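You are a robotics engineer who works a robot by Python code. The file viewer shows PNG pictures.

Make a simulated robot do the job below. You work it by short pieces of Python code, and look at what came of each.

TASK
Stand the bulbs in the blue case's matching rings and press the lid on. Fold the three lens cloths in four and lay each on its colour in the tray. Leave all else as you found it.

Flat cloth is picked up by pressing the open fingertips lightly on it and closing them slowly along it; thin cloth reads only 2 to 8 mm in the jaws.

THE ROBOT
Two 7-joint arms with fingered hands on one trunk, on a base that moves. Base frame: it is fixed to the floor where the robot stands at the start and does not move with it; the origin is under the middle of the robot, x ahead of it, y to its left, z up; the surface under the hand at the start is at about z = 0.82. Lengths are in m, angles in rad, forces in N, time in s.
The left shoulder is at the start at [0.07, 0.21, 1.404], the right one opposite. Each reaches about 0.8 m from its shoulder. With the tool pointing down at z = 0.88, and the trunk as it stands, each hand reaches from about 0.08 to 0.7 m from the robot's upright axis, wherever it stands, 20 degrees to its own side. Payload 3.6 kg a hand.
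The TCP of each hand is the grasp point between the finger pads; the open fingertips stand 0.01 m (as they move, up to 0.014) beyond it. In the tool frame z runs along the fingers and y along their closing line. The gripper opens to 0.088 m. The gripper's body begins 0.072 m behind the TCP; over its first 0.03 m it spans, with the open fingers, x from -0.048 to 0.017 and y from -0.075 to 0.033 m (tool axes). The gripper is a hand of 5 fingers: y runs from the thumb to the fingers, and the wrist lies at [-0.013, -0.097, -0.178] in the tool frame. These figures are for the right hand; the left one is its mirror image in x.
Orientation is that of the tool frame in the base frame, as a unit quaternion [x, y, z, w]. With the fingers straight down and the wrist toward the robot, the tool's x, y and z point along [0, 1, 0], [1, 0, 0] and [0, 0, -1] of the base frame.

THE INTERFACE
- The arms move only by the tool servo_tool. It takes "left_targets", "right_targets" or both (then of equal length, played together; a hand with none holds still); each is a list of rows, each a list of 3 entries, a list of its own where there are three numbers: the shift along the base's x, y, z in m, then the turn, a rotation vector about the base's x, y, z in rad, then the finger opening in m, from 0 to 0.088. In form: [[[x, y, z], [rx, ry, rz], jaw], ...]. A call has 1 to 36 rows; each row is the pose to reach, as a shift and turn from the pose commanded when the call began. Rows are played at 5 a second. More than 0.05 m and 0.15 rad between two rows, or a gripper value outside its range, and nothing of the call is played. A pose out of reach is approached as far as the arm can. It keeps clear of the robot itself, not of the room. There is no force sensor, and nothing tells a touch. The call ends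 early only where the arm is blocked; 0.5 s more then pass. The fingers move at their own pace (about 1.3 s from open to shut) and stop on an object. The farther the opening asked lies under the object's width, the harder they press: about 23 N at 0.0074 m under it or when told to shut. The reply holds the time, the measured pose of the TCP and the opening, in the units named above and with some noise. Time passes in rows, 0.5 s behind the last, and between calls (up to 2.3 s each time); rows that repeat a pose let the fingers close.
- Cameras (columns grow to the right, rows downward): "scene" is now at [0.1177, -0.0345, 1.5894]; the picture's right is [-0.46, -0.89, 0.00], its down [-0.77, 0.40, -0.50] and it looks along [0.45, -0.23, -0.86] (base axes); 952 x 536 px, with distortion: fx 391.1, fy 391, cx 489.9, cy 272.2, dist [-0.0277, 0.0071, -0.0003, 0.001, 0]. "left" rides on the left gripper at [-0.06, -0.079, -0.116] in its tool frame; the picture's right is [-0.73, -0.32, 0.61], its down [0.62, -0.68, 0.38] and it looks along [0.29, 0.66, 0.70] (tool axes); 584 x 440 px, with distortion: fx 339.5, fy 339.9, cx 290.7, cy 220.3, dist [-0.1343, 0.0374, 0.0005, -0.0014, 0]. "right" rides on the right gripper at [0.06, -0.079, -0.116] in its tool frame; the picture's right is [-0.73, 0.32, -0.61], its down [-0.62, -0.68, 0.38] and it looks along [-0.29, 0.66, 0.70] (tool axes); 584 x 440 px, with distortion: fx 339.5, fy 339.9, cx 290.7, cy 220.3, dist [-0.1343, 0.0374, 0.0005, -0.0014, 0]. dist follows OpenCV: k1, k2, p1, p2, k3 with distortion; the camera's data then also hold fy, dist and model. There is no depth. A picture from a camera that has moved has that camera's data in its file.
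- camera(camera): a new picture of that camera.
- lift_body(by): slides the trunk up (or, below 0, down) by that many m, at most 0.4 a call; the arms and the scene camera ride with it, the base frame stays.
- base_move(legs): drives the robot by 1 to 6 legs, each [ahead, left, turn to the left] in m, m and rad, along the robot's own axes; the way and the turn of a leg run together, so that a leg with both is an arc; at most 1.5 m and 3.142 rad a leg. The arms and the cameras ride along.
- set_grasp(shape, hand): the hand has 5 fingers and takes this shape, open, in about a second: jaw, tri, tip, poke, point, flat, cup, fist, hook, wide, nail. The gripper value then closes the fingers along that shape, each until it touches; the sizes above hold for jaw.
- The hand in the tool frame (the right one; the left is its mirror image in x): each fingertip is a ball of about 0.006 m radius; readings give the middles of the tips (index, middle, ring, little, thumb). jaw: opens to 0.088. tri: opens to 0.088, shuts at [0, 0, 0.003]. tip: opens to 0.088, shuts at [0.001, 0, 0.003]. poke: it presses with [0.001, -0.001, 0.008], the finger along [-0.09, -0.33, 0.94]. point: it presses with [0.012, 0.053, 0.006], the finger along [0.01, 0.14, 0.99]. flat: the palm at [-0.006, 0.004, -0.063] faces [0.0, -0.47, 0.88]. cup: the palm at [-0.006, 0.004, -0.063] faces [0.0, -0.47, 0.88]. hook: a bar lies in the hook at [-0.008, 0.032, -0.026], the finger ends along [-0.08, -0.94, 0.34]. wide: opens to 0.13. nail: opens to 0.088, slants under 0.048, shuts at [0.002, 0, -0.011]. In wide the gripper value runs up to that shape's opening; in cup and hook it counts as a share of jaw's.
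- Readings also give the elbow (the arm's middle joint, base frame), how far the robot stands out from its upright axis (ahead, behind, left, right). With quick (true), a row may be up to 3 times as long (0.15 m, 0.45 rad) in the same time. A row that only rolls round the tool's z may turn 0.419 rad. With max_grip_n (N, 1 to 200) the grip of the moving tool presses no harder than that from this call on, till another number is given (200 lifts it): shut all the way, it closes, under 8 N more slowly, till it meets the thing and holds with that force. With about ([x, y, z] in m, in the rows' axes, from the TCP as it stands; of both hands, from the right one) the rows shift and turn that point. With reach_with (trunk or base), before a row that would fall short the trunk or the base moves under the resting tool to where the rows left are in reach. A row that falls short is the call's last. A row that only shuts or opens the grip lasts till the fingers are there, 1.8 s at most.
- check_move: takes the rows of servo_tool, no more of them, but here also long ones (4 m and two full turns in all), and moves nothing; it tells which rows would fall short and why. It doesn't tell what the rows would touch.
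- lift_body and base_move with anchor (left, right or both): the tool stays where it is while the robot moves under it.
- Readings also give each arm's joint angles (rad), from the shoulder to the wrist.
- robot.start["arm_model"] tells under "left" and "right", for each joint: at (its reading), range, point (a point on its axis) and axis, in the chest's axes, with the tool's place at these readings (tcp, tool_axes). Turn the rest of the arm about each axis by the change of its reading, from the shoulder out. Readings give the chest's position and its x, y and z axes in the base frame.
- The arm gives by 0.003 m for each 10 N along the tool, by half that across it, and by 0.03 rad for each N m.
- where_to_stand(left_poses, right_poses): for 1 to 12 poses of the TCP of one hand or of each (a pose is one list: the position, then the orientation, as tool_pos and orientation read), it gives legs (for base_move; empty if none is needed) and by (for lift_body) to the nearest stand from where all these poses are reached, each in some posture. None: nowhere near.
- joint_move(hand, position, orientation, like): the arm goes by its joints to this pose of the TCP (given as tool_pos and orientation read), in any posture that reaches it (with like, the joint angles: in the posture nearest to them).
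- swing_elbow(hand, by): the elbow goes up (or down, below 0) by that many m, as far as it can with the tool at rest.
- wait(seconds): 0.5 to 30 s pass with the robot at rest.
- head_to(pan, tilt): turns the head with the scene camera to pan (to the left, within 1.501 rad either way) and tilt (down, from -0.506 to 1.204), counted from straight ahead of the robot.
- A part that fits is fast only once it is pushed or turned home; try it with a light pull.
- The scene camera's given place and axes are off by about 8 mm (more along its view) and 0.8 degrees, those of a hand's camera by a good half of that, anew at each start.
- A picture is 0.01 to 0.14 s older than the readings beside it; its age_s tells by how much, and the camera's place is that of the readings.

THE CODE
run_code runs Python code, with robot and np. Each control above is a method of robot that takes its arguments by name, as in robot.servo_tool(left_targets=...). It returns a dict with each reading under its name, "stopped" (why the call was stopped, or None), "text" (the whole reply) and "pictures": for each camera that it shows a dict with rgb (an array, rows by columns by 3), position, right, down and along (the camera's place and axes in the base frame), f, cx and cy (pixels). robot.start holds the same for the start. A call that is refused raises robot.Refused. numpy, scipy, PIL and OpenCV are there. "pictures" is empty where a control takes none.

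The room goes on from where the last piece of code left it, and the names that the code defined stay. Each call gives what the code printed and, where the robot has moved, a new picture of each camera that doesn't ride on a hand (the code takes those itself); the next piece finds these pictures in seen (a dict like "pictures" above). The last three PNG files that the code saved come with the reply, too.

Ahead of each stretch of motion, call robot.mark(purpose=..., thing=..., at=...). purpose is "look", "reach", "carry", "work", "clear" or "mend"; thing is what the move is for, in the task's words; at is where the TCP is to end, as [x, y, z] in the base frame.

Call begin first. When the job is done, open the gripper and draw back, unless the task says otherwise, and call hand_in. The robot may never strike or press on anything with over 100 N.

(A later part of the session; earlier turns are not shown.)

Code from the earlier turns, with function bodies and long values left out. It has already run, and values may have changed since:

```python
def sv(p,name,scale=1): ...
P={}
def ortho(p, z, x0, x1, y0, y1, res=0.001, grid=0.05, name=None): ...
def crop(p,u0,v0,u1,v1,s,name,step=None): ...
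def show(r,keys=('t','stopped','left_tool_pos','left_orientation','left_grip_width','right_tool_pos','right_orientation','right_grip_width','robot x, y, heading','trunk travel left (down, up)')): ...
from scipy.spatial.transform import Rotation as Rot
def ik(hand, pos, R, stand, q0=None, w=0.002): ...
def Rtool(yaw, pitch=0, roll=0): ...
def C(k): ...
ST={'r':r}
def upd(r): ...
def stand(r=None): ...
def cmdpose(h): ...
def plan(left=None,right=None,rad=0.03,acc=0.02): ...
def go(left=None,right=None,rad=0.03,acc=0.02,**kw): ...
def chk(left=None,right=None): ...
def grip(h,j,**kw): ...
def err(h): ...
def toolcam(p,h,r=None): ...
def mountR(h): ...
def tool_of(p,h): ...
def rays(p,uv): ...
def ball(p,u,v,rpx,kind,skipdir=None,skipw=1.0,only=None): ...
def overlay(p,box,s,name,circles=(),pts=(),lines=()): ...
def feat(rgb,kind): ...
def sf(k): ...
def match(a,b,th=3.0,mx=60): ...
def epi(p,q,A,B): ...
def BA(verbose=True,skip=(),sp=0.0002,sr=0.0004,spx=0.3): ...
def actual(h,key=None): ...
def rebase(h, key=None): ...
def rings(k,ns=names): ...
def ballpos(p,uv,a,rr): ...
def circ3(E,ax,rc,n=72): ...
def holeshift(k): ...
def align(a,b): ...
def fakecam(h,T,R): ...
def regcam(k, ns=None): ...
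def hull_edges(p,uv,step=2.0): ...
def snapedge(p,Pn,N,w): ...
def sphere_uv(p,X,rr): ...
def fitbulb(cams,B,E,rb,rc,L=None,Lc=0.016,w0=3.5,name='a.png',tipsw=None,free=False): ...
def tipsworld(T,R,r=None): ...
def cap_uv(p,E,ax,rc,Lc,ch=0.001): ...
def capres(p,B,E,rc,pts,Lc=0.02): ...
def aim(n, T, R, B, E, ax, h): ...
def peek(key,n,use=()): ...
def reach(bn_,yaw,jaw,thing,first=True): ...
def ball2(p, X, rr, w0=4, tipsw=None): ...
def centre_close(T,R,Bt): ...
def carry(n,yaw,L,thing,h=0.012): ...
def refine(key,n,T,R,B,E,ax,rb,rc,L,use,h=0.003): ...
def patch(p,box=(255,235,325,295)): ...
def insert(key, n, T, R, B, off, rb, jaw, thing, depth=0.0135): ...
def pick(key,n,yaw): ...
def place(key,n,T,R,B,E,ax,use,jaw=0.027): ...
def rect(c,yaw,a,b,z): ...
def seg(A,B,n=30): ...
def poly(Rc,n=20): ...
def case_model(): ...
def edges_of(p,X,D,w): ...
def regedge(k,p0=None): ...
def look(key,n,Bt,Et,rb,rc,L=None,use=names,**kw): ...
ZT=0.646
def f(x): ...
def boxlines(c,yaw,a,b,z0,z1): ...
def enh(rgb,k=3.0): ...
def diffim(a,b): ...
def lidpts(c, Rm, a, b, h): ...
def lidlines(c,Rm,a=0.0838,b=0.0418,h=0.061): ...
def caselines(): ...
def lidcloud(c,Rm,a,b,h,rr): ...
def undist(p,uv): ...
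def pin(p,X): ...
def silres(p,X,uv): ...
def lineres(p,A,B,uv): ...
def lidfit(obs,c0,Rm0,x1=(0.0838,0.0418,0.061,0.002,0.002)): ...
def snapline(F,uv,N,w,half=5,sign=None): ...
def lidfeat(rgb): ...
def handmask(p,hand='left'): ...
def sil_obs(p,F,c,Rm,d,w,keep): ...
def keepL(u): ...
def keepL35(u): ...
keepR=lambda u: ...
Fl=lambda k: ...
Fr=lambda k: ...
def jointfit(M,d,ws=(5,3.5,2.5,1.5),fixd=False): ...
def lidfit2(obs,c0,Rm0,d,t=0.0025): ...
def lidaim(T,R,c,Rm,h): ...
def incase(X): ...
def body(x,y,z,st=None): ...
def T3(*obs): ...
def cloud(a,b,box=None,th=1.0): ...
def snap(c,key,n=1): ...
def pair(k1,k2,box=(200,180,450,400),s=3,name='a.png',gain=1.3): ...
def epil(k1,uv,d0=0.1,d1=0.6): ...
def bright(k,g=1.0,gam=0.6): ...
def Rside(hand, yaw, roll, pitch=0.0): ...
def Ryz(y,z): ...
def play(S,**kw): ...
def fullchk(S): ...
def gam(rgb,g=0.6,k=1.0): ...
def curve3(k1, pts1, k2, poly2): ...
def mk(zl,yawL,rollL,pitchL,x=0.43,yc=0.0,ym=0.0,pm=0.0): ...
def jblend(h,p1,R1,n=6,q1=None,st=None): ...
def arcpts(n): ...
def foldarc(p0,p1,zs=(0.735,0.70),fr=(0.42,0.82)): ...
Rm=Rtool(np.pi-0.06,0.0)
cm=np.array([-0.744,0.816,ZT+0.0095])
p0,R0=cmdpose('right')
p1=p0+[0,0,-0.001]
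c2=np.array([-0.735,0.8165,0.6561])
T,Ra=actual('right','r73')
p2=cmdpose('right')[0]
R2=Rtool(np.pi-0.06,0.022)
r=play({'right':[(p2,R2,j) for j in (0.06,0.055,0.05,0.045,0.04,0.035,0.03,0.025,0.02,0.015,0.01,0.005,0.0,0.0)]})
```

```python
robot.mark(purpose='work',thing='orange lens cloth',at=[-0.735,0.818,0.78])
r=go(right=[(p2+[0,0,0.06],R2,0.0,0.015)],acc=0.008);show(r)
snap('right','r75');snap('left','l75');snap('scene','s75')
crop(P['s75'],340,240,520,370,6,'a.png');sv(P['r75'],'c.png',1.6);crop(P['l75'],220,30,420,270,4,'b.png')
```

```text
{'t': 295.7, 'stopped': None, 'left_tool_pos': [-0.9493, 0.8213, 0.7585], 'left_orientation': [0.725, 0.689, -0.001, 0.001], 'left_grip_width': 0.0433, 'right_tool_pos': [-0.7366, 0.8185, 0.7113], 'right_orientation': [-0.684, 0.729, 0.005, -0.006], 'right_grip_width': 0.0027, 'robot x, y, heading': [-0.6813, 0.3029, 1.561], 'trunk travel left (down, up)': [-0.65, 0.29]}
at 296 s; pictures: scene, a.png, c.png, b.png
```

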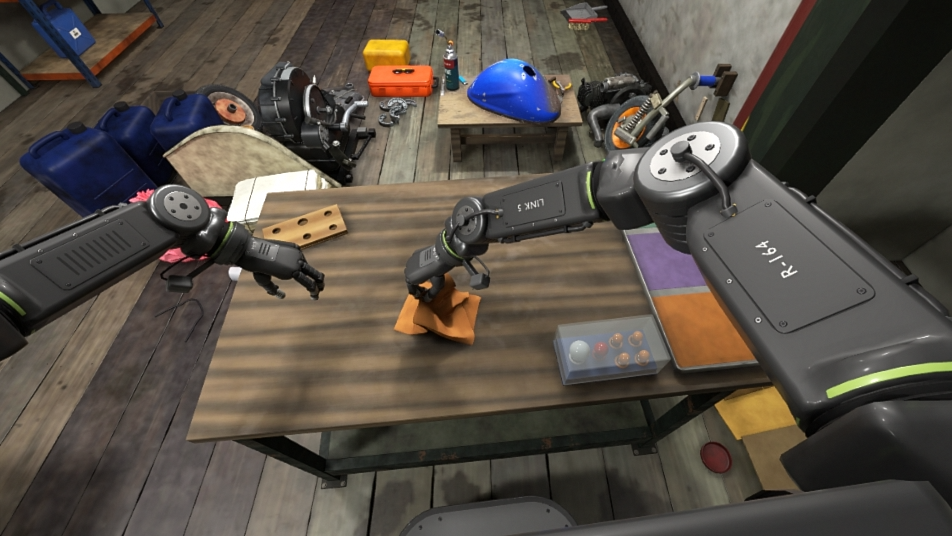

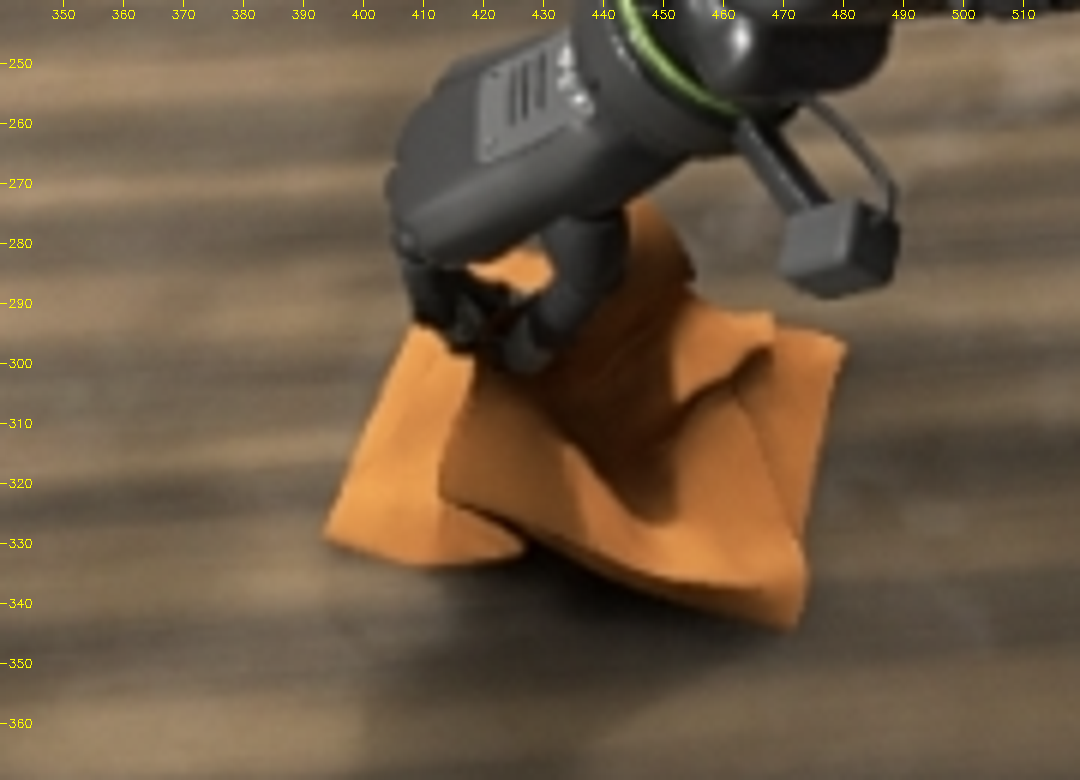

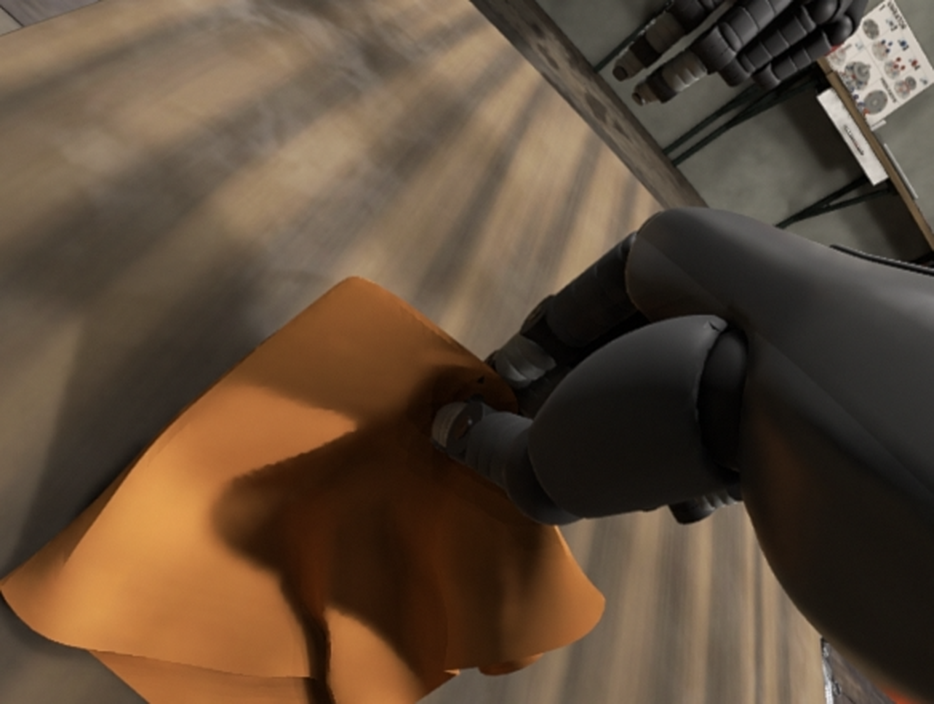

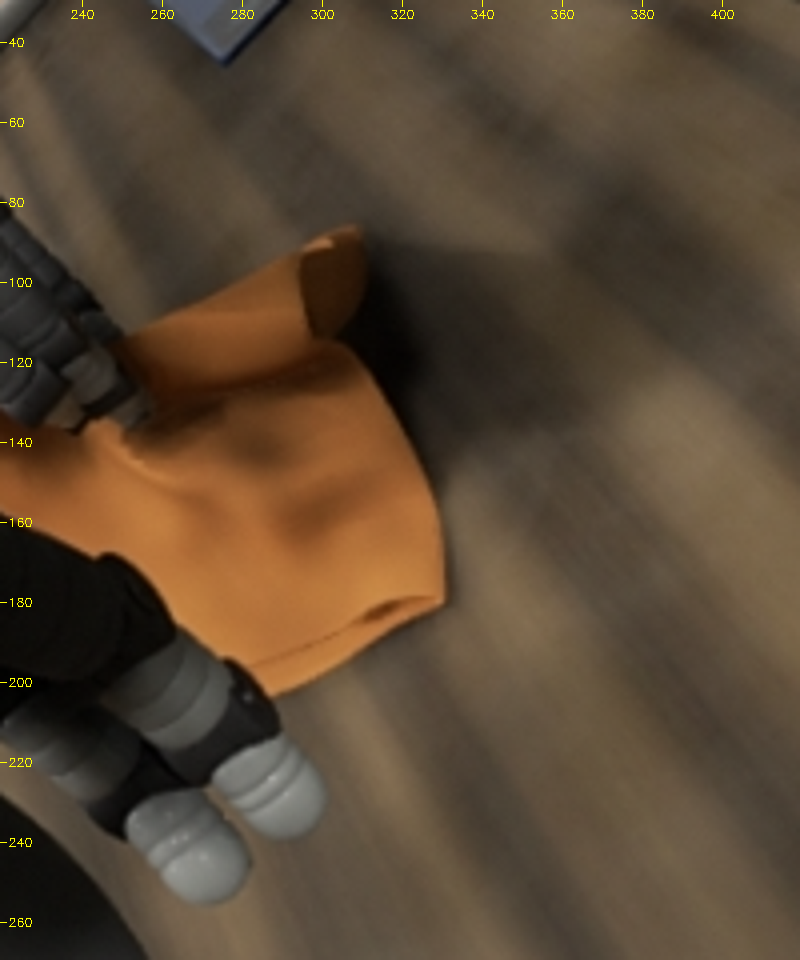

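```python
crop(gam(P['r75']['rgb'],0.7),180,320,420,440,5,'a.png')
crop(gam(P['s75']['rgb'],0.6),385,255,490,350,10,'b.png')
crop(gam(P['l75']['rgb'],0.7),150,70,350,230,5,'c.png')
print(ST['r']['right_fingertips'])
```

```text
[[0.0029, 0.012, 0.0041], [-0.0083, -0.0013, -0.0008], [-0.0207, -0.0037, -0.0556], [-0.0306, -0.0054, -0.0592], [0.0053, 0.0018, -0.0002]]
at 296 s; pictures: a.png, b.png, c.png
```

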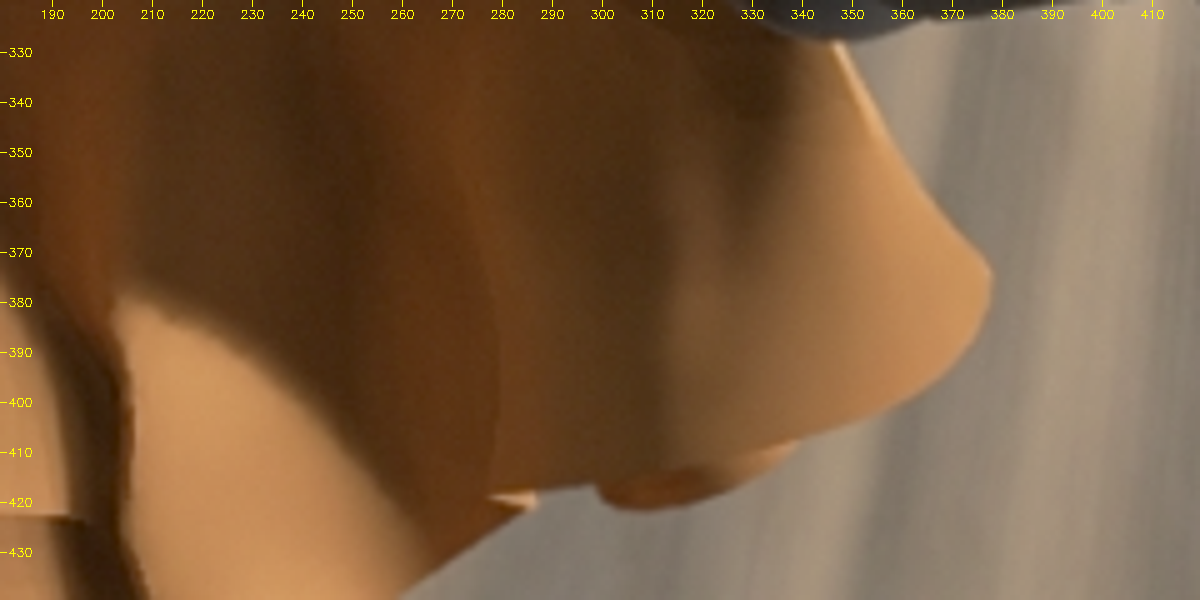

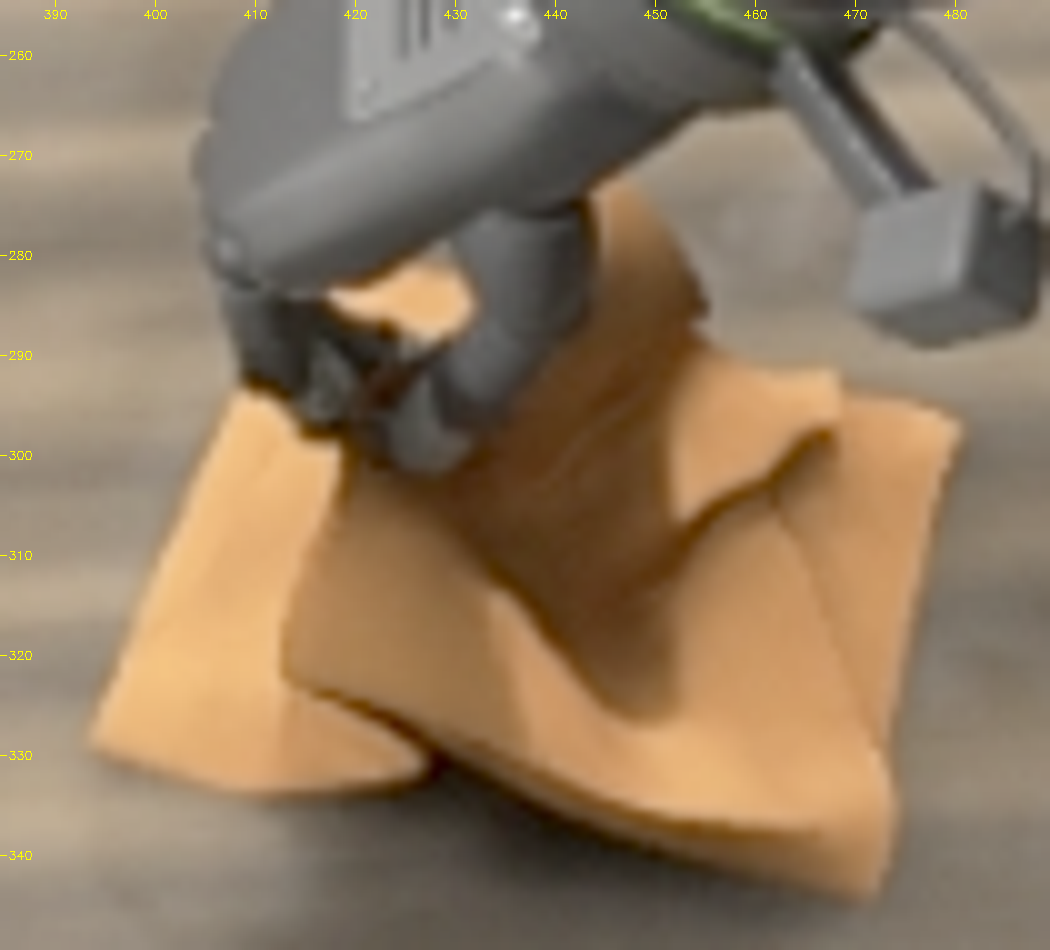

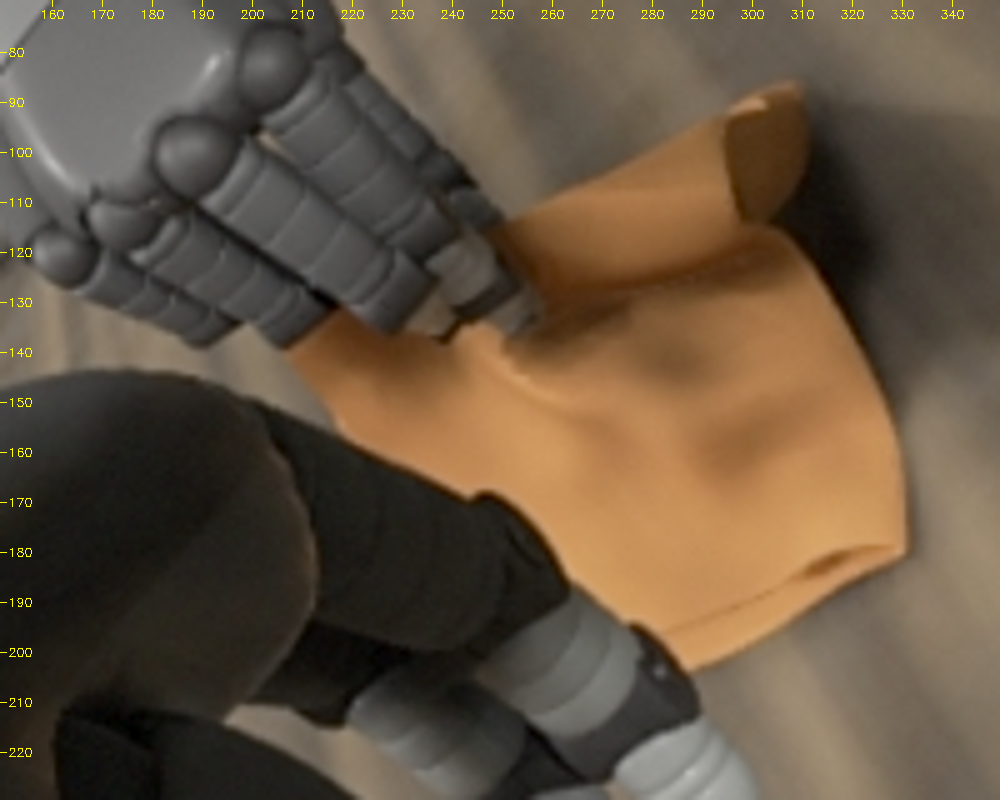

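```python
r=go(right=[(p2+[0,0,0.135],R2,0.0,0.018)],acc=0.008);show(r);print(r['right_fingertips'])
snap('right','r76');snap('left','l76');snap('scene','s76')
crop(gam(P['s76']['rgb'],0.7),360,220,520,360,6,'a.png');sv(gam(P['r76']['rgb'],0.8),'c.png',1.6);crop(gam(P['l76']['rgb'],0.7),130,10,370,250,4,'b.png')
```

```text
{'t': 297.9, 'stopped': None, 'left_tool_pos': [-0.9493, 0.8213, 0.7584], 'left_orientation': [0.725, 0.689, -0.001, 0.001], 'left_grip_width': 0.0433, 'right_tool_pos': [-0.7367, 0.8185, 0.7852], 'right_orientation': [-0.684, 0.729, 0.005, -0.006], 'right_grip_width': 0.0028, 'robot x, y, heading': [-0.6813, 0.3029, 1.561], 'trunk travel left (down, up)': [-0.65, 0.29]}
[[0.0017, 0.0118, 0.0035], [-0.0082, -0.0016, -0.0025], [-0.0207, -0.0037, -0.0556], [-0.0306, -0.0054, -0.0592], [0.0048, 0.0027, -0.0004]]
at 298 s; pictures: scene, a.png, c.png, b.png
```

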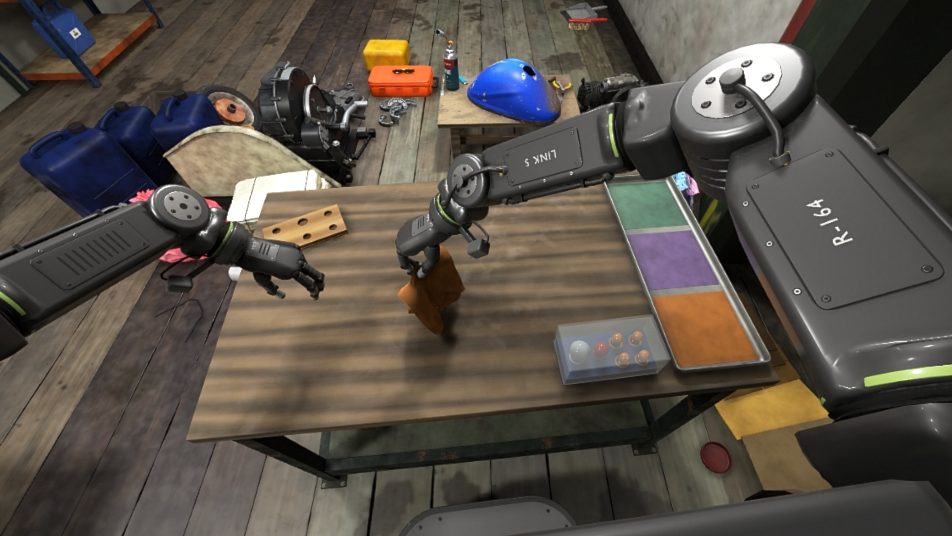

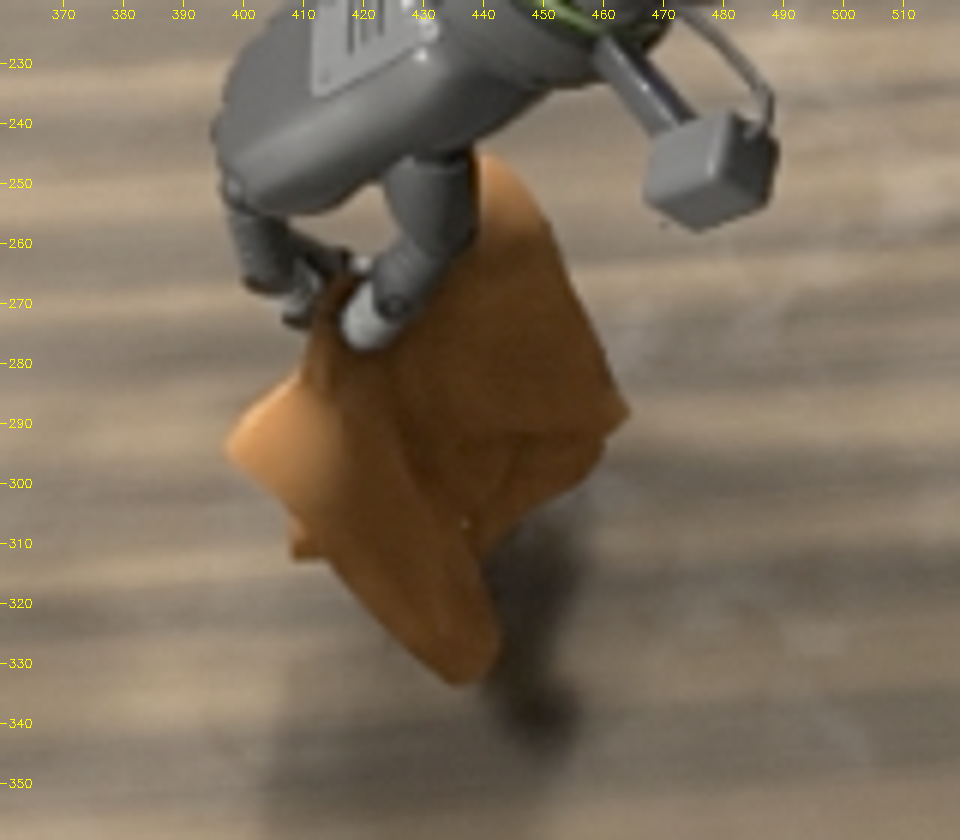

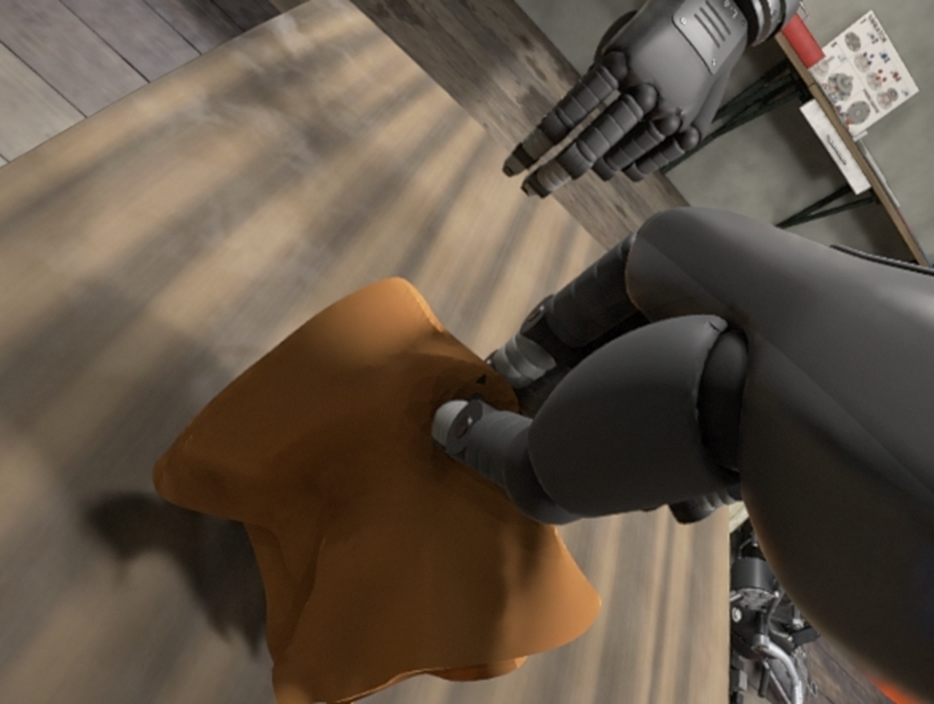

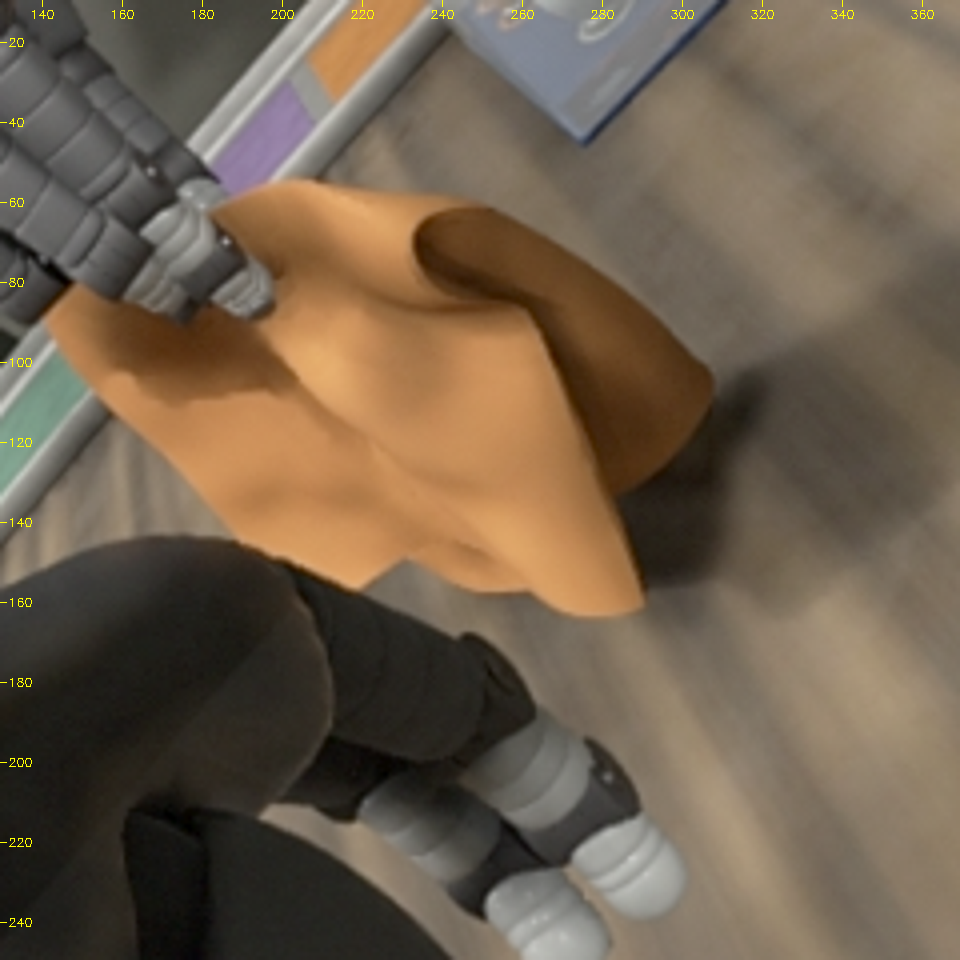

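```python
T,Ra=tool_of(P['r76'],'right');print(T)
for n,o in (('fold near',[('s76',398,294),('r76',250,174),('l76',236,67)]),('fold far',[('s76',441,246),('r76',375,376),('l76',141,90)]),('R near bottom',[('s76',436,333),('r76',96,298),('l76',307,106)]),('L near bottom',[('s76',408,312),('l76',290,161)])):
    X,e=T3(*o);print(n,X,(X-T).round(3),e)
overlay(C('s76'),(360,220,520,360),6,'a.png',lines=[epil('l76',(220,156),0.2,0.45)])
ortho(C('s76'),ZT+0.003,-0.55,-0.1,0.6,1.2,0.0007,0.05,'b.png')
```

```text
[-0.7362  0.8186  0.7864]
fold near [-0.7786  0.7832  0.7766] [-0.042 -0.035 -0.01 ] 2.5
fold far [-0.7064  0.8595  0.7998] [0.03  0.041 0.013] 9.5
R near bottom [-0.7267  0.7626  0.6681] [ 0.01  -0.056 -0.118] 6.1
L near bottom [-0.7793  0.8116  0.673 ] [-0.043 -0.007 -0.113] 0.3
at 298 s; pictures: a.png, b.png
```

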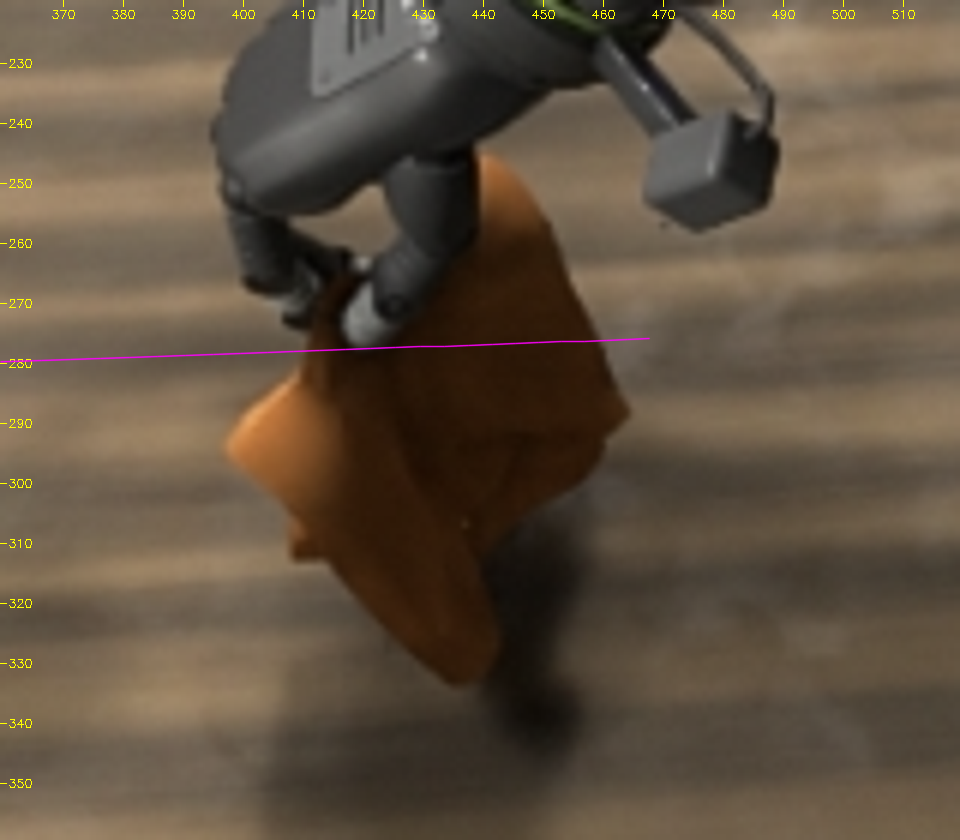

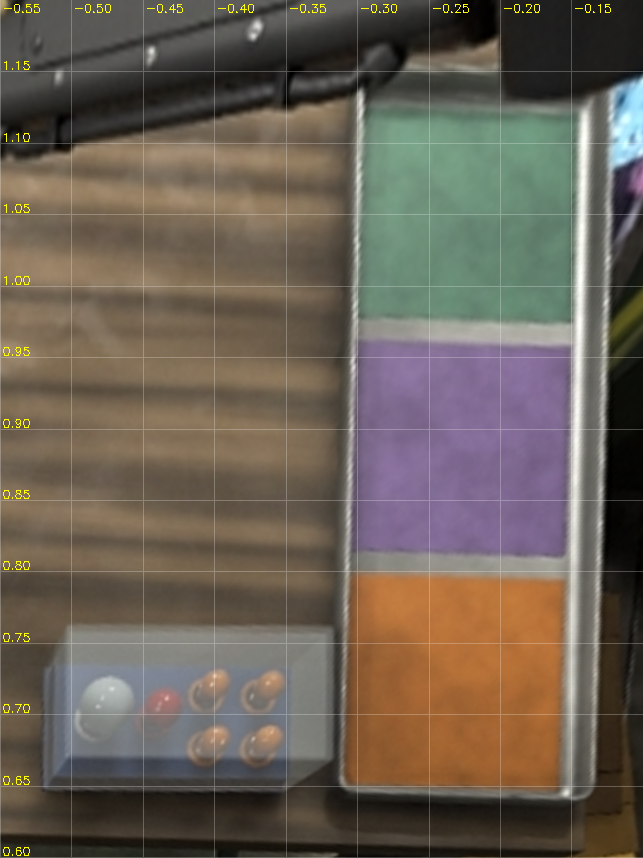

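```python
Rx=lambda a:Rot.from_rotvec([a,0,0]).as_matrix()
Rl0=Rtool(2.24);xo=-0.232
robot.mark(purpose='carry',thing='orange lens cloth',at=[xo,0.68,0.668])
S=plan(right=[((-0.48,0.87,0.815),Rtool(2.65),0.0,0.04),((xo+0.003,0.89,0.805),Rl0,0.0,0.035),((xo+0.003,0.865,0.765),Rl0,0.0,0.02),((xo+0.001,0.765,0.735),Rx(0.25)@Rl0,0.0,0.018)],rad=0.03,acc=0.01)
t=fullchk(S);print(len(S['right']),t)
q,e_,el=ik('right',(xo,0.68,0.668),Rx(0.4)@Rl0,stand(),ST['r']['right_joint angles']);print(q.round(2),e_,el)
if t.startswith('every'):
    r=play(S);show(r)
    snap('right','r77');snap('scene','s77')
    crop(gam(P['s77']['rgb'],0.7),600,200,800,390,5,'a.png');sv(gam(P['r77']['rgb'],0.8),'c.png',1.6)
```

```text
25 every row is in reach
[ 1.37  1.38 -2.57  1.54 -1.97 -0.63  3.  ] 0.0021161298705907774 [-0.1726  0.4363  1.0756]
{'t': 304.5, 'stopped': None, 'left_tool_pos': [-0.948, 0.8218, 0.7587], 'left_orientation': [0.725, 0.689, -0.002, 0.0], 'left_grip_width': 0.0433, 'right_tool_pos': [-0.2322, 0.7668, 0.7336], 'right_orientation': [-0.322, 0.939, 0.115, 0.041], 'right_grip_width': 0.0015, 'robot x, y, heading': [-0.6813, 0.3029, 1.561], 'trunk travel left (down, up)': [-0.65, 0.29]}
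at 304 s; pictures: scene, a.png, c.png
```

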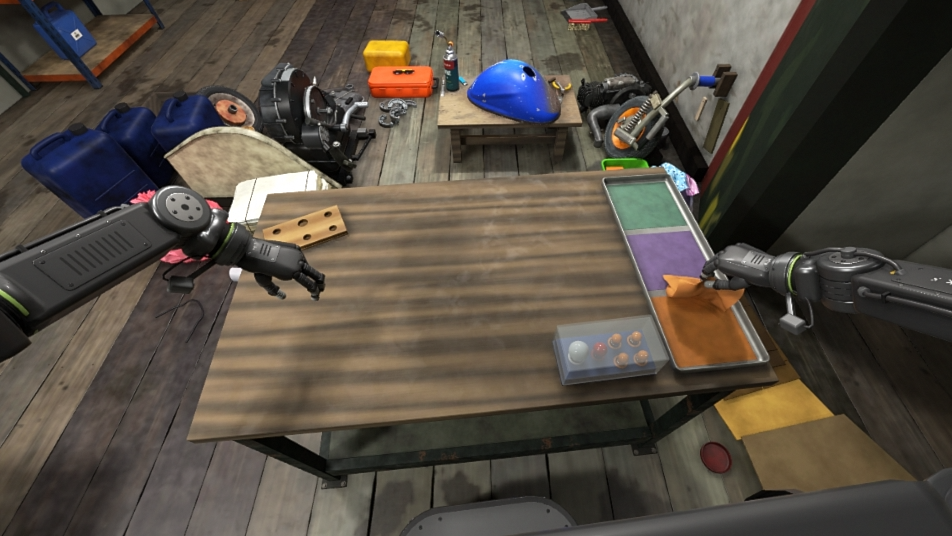

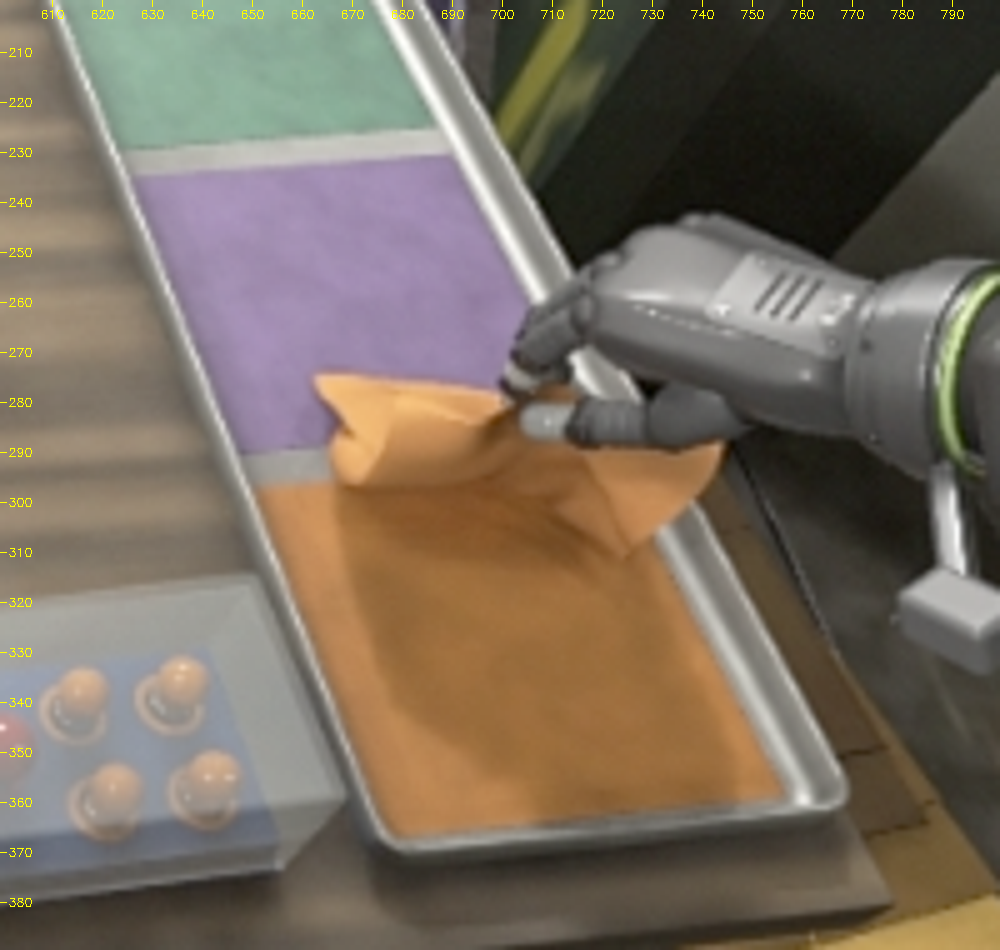

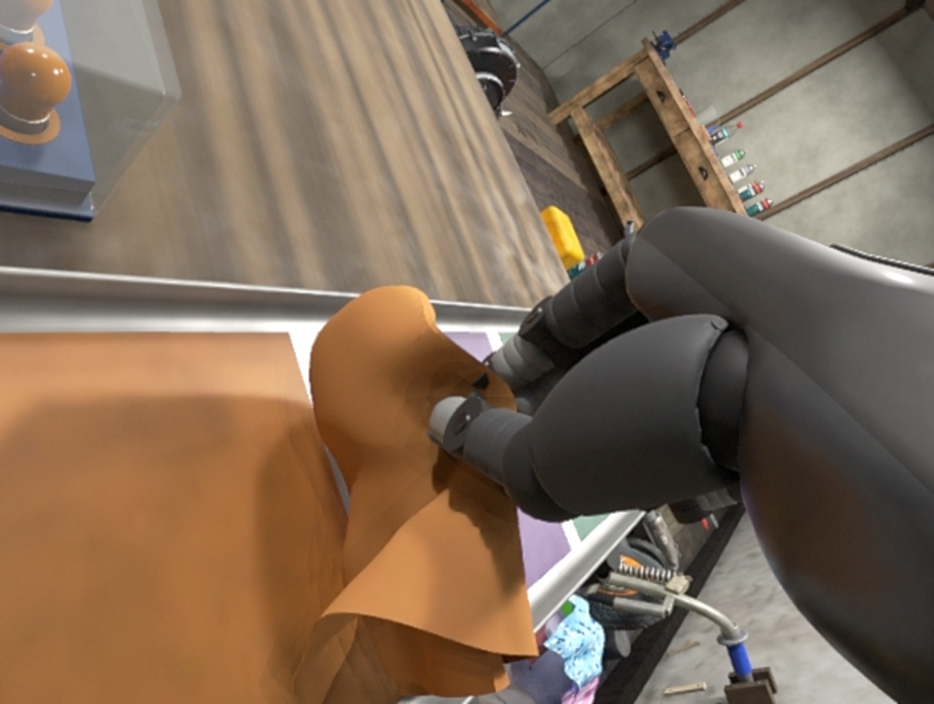

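```python
print(T3(('s77',725,310),('r77',201,385)),T3(('s77',743,290),('r77',333,408)),T3(('s77',667,292),('r77',255,180)))
print(ST['r']['right_joint angles'],tool_of(P['r77'],'right')[0])
crop(gam(P['r77']['rgb'],0.8),150,260,370,440,5,'a.png')
crop(gam(P['s77']['rgb'],0.8),650,255,760,330,10,'b.png')
snap('left','l77');sv(P['l77'],'c.png',1.6)
```

```text
(array([-0.2077,  0.7274,  0.7012]), np.float64(4.0)) (array([-0.189 ,  0.7397,  0.7449]), np.float64(6.3)) (array([-0.293 ,  0.7835,  0.7094]), np.float64(22.2))
[1.098, 1.422, -1.792, 1.513, -0.262, 0.314, 1.319] [-0.231   0.7672  0.7325]
at 304 s; pictures: a.png, b.png, c.png
```

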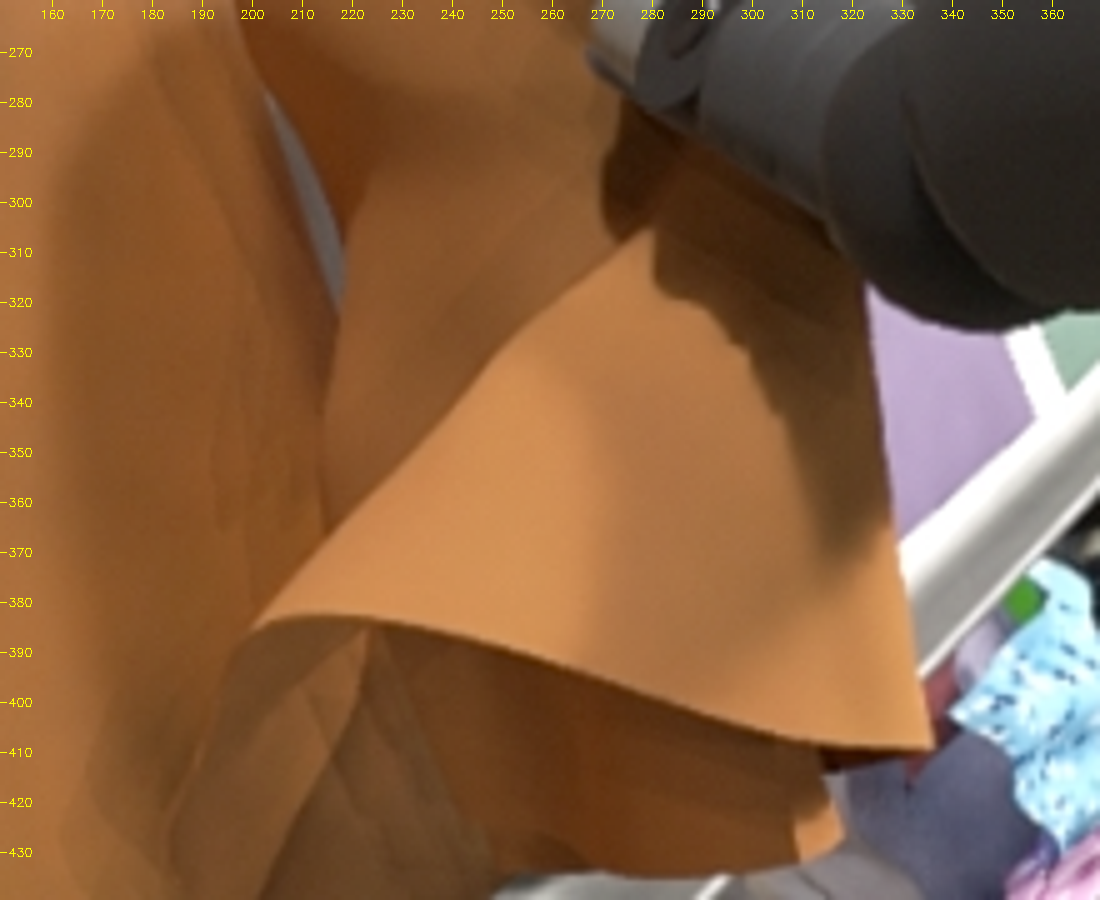

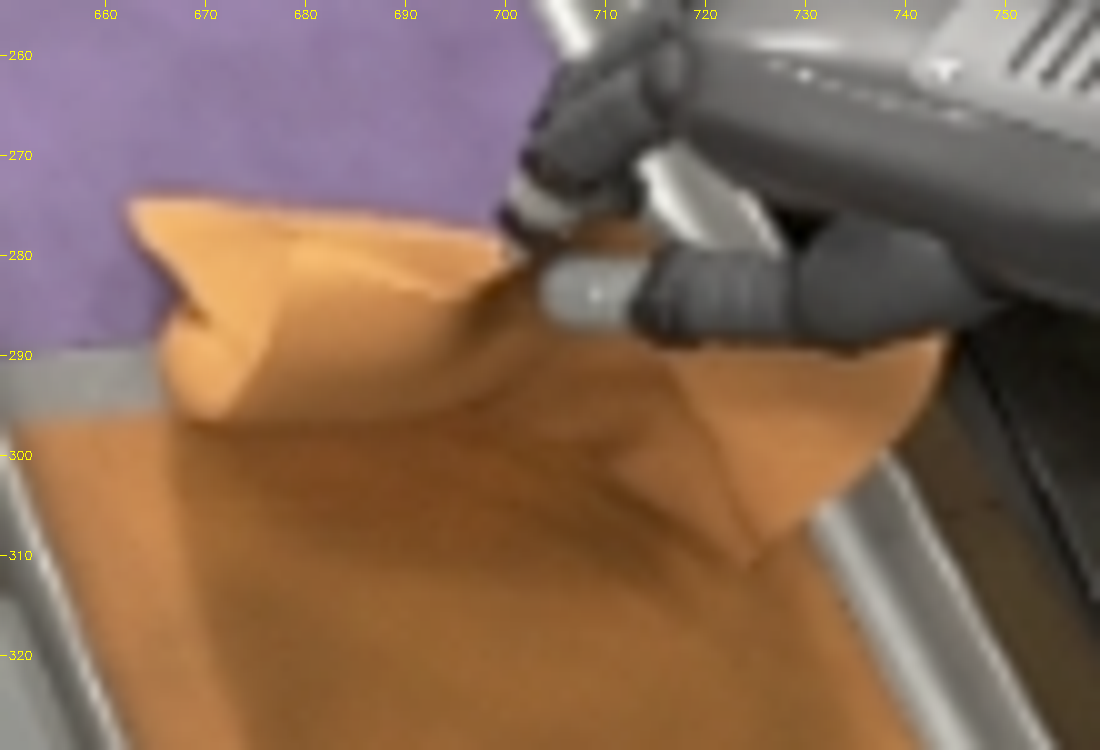

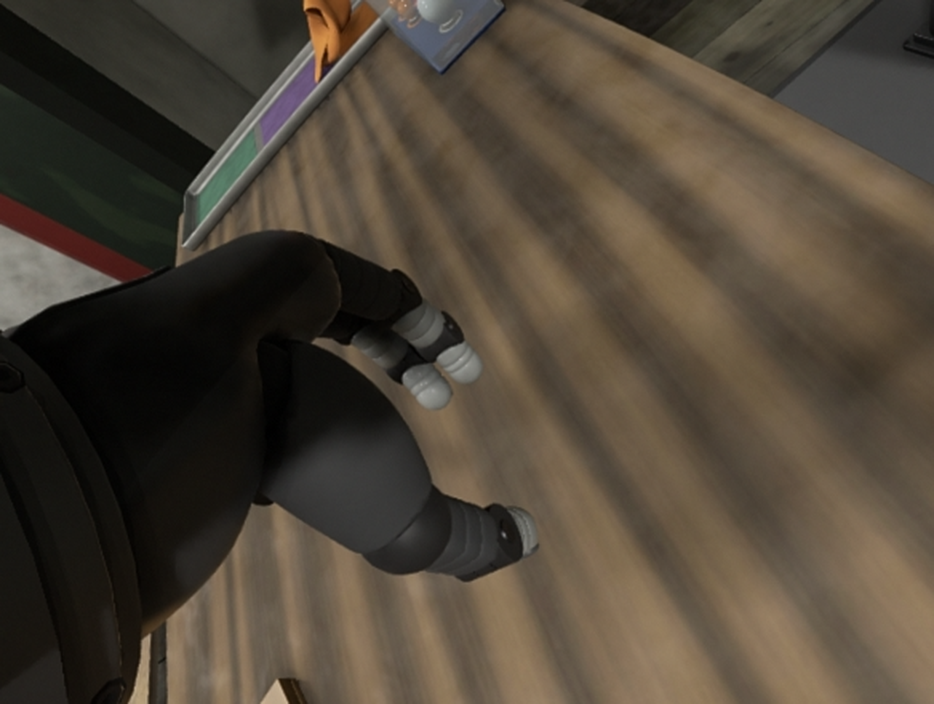

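```python
S=plan(right=[((xo,0.715,0.715),Rx(0.65)@Rtool(2.45),0.0,0.018),((xo,0.68,0.675),Rx(0.7)@Rtool(2.5),0.0,0.012)],rad=0.03,acc=0.01)
t=fullchk(S);print(len(S['right']),t)
if t.startswith('every'):
    r=play(S);show(r)
    snap('right','r78');snap('scene','s78')
    crop(gam(P['s78']['rgb'],0.8),630,260,800,390,6,'a.png');sv(gam(P['r78']['rgb'],0.8),'c.png',1.6)
```

```text
14 every row is in reach
{'t': 307.8, 'stopped': None, 'left_tool_pos': [-0.948, 0.8218, 0.7588], 'left_orientation': [0.725, 0.689, -0.002, 0.0], 'left_grip_width': 0.0433, 'right_tool_pos': [-0.2332, 0.6834, 0.674], 'right_orientation': [-0.417, 0.843, 0.304, 0.153], 'right_grip_width': 0.0001, 'robot x, y, heading': [-0.6813, 0.3029, 1.561], 'trunk travel left (down, up)': [-0.65, 0.29]}
at 308 s; pictures: scene, a.png, c.png
```

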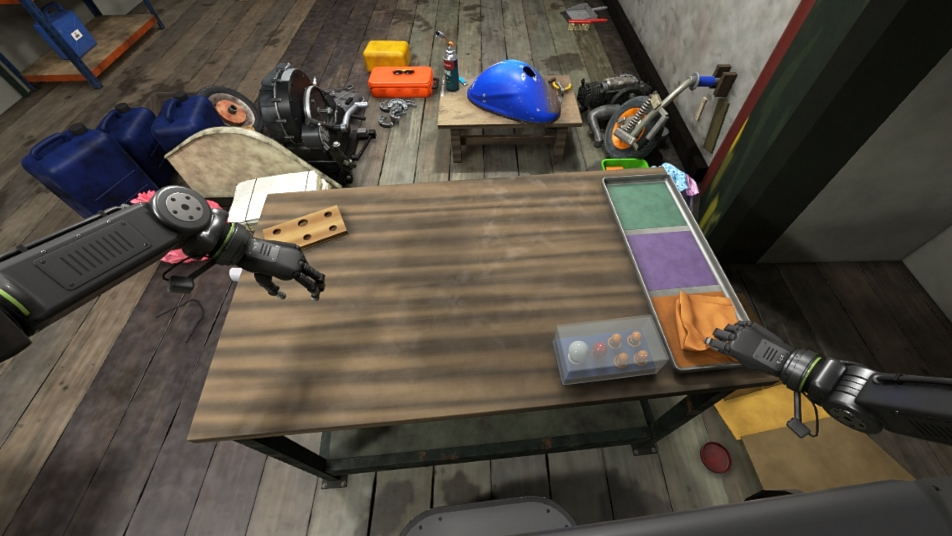

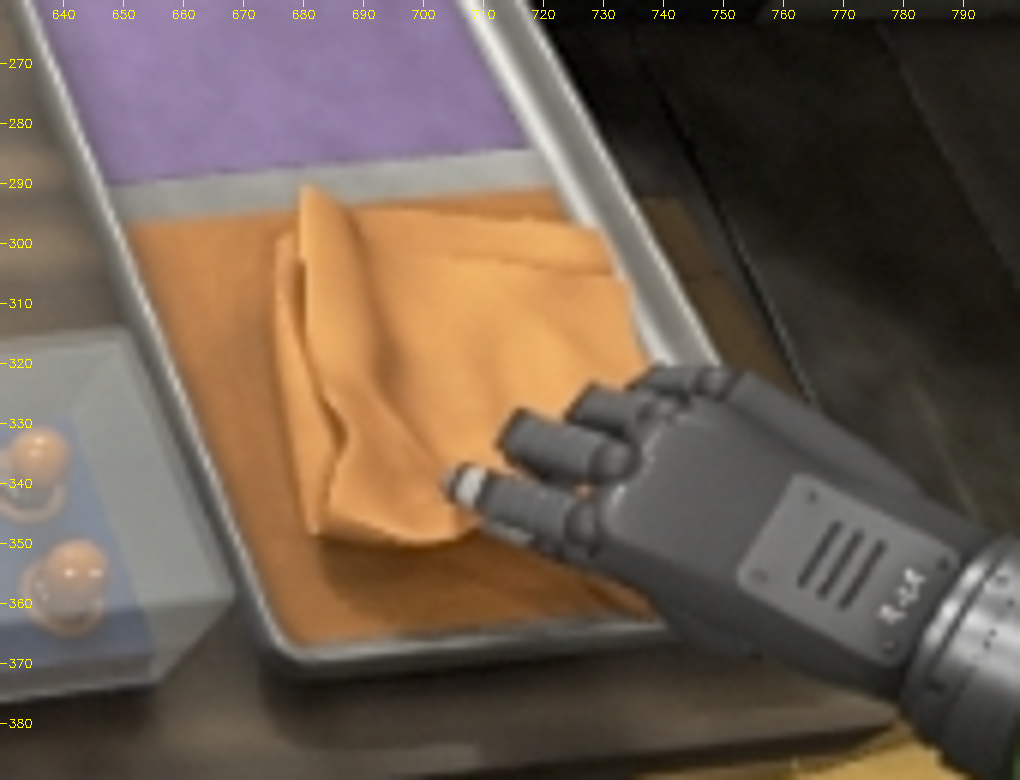

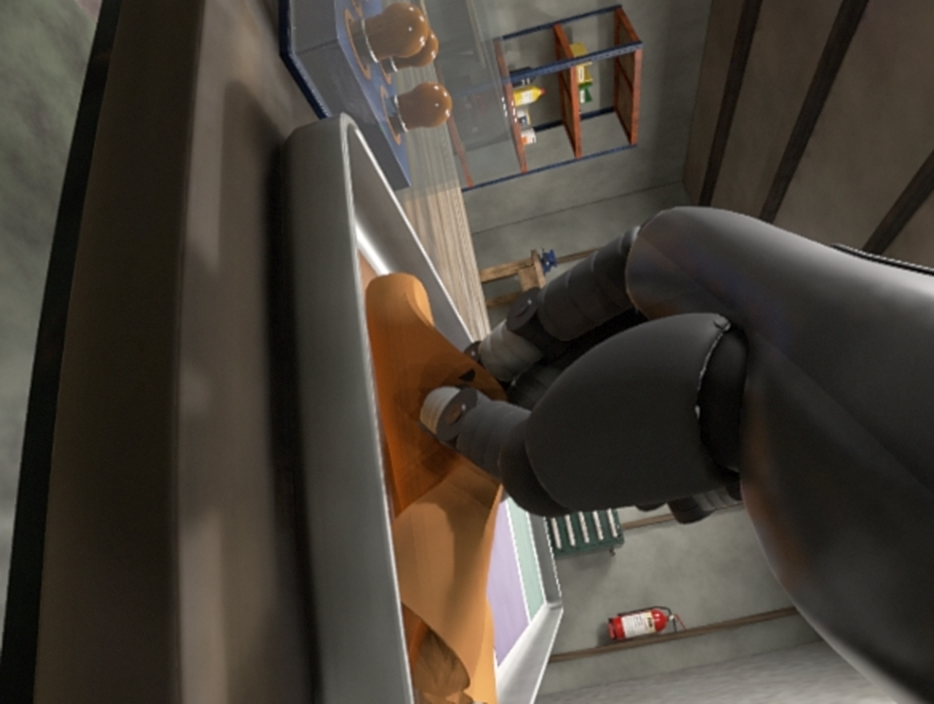

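```python
ortho(C('s78'),ZT+0.010,-0.36,-0.10,0.60,0.86,0.0003,0.05,'a.png')
crop(gam(P['r78']['rgb'],0.8),200,260,360,440,5,'b.png')
print(ST['r']['right_fingertips'])
```

```text
[[0.0047, 0.0107, 0.0045], [-0.0084, -0.006, -0.0044], [-0.0207, -0.0037, -0.0556], [-0.0306, -0.0054, -0.0592], [0.0087, 0.0041, -0.0007]]
at 308 s; pictures: a.png, b.png
```

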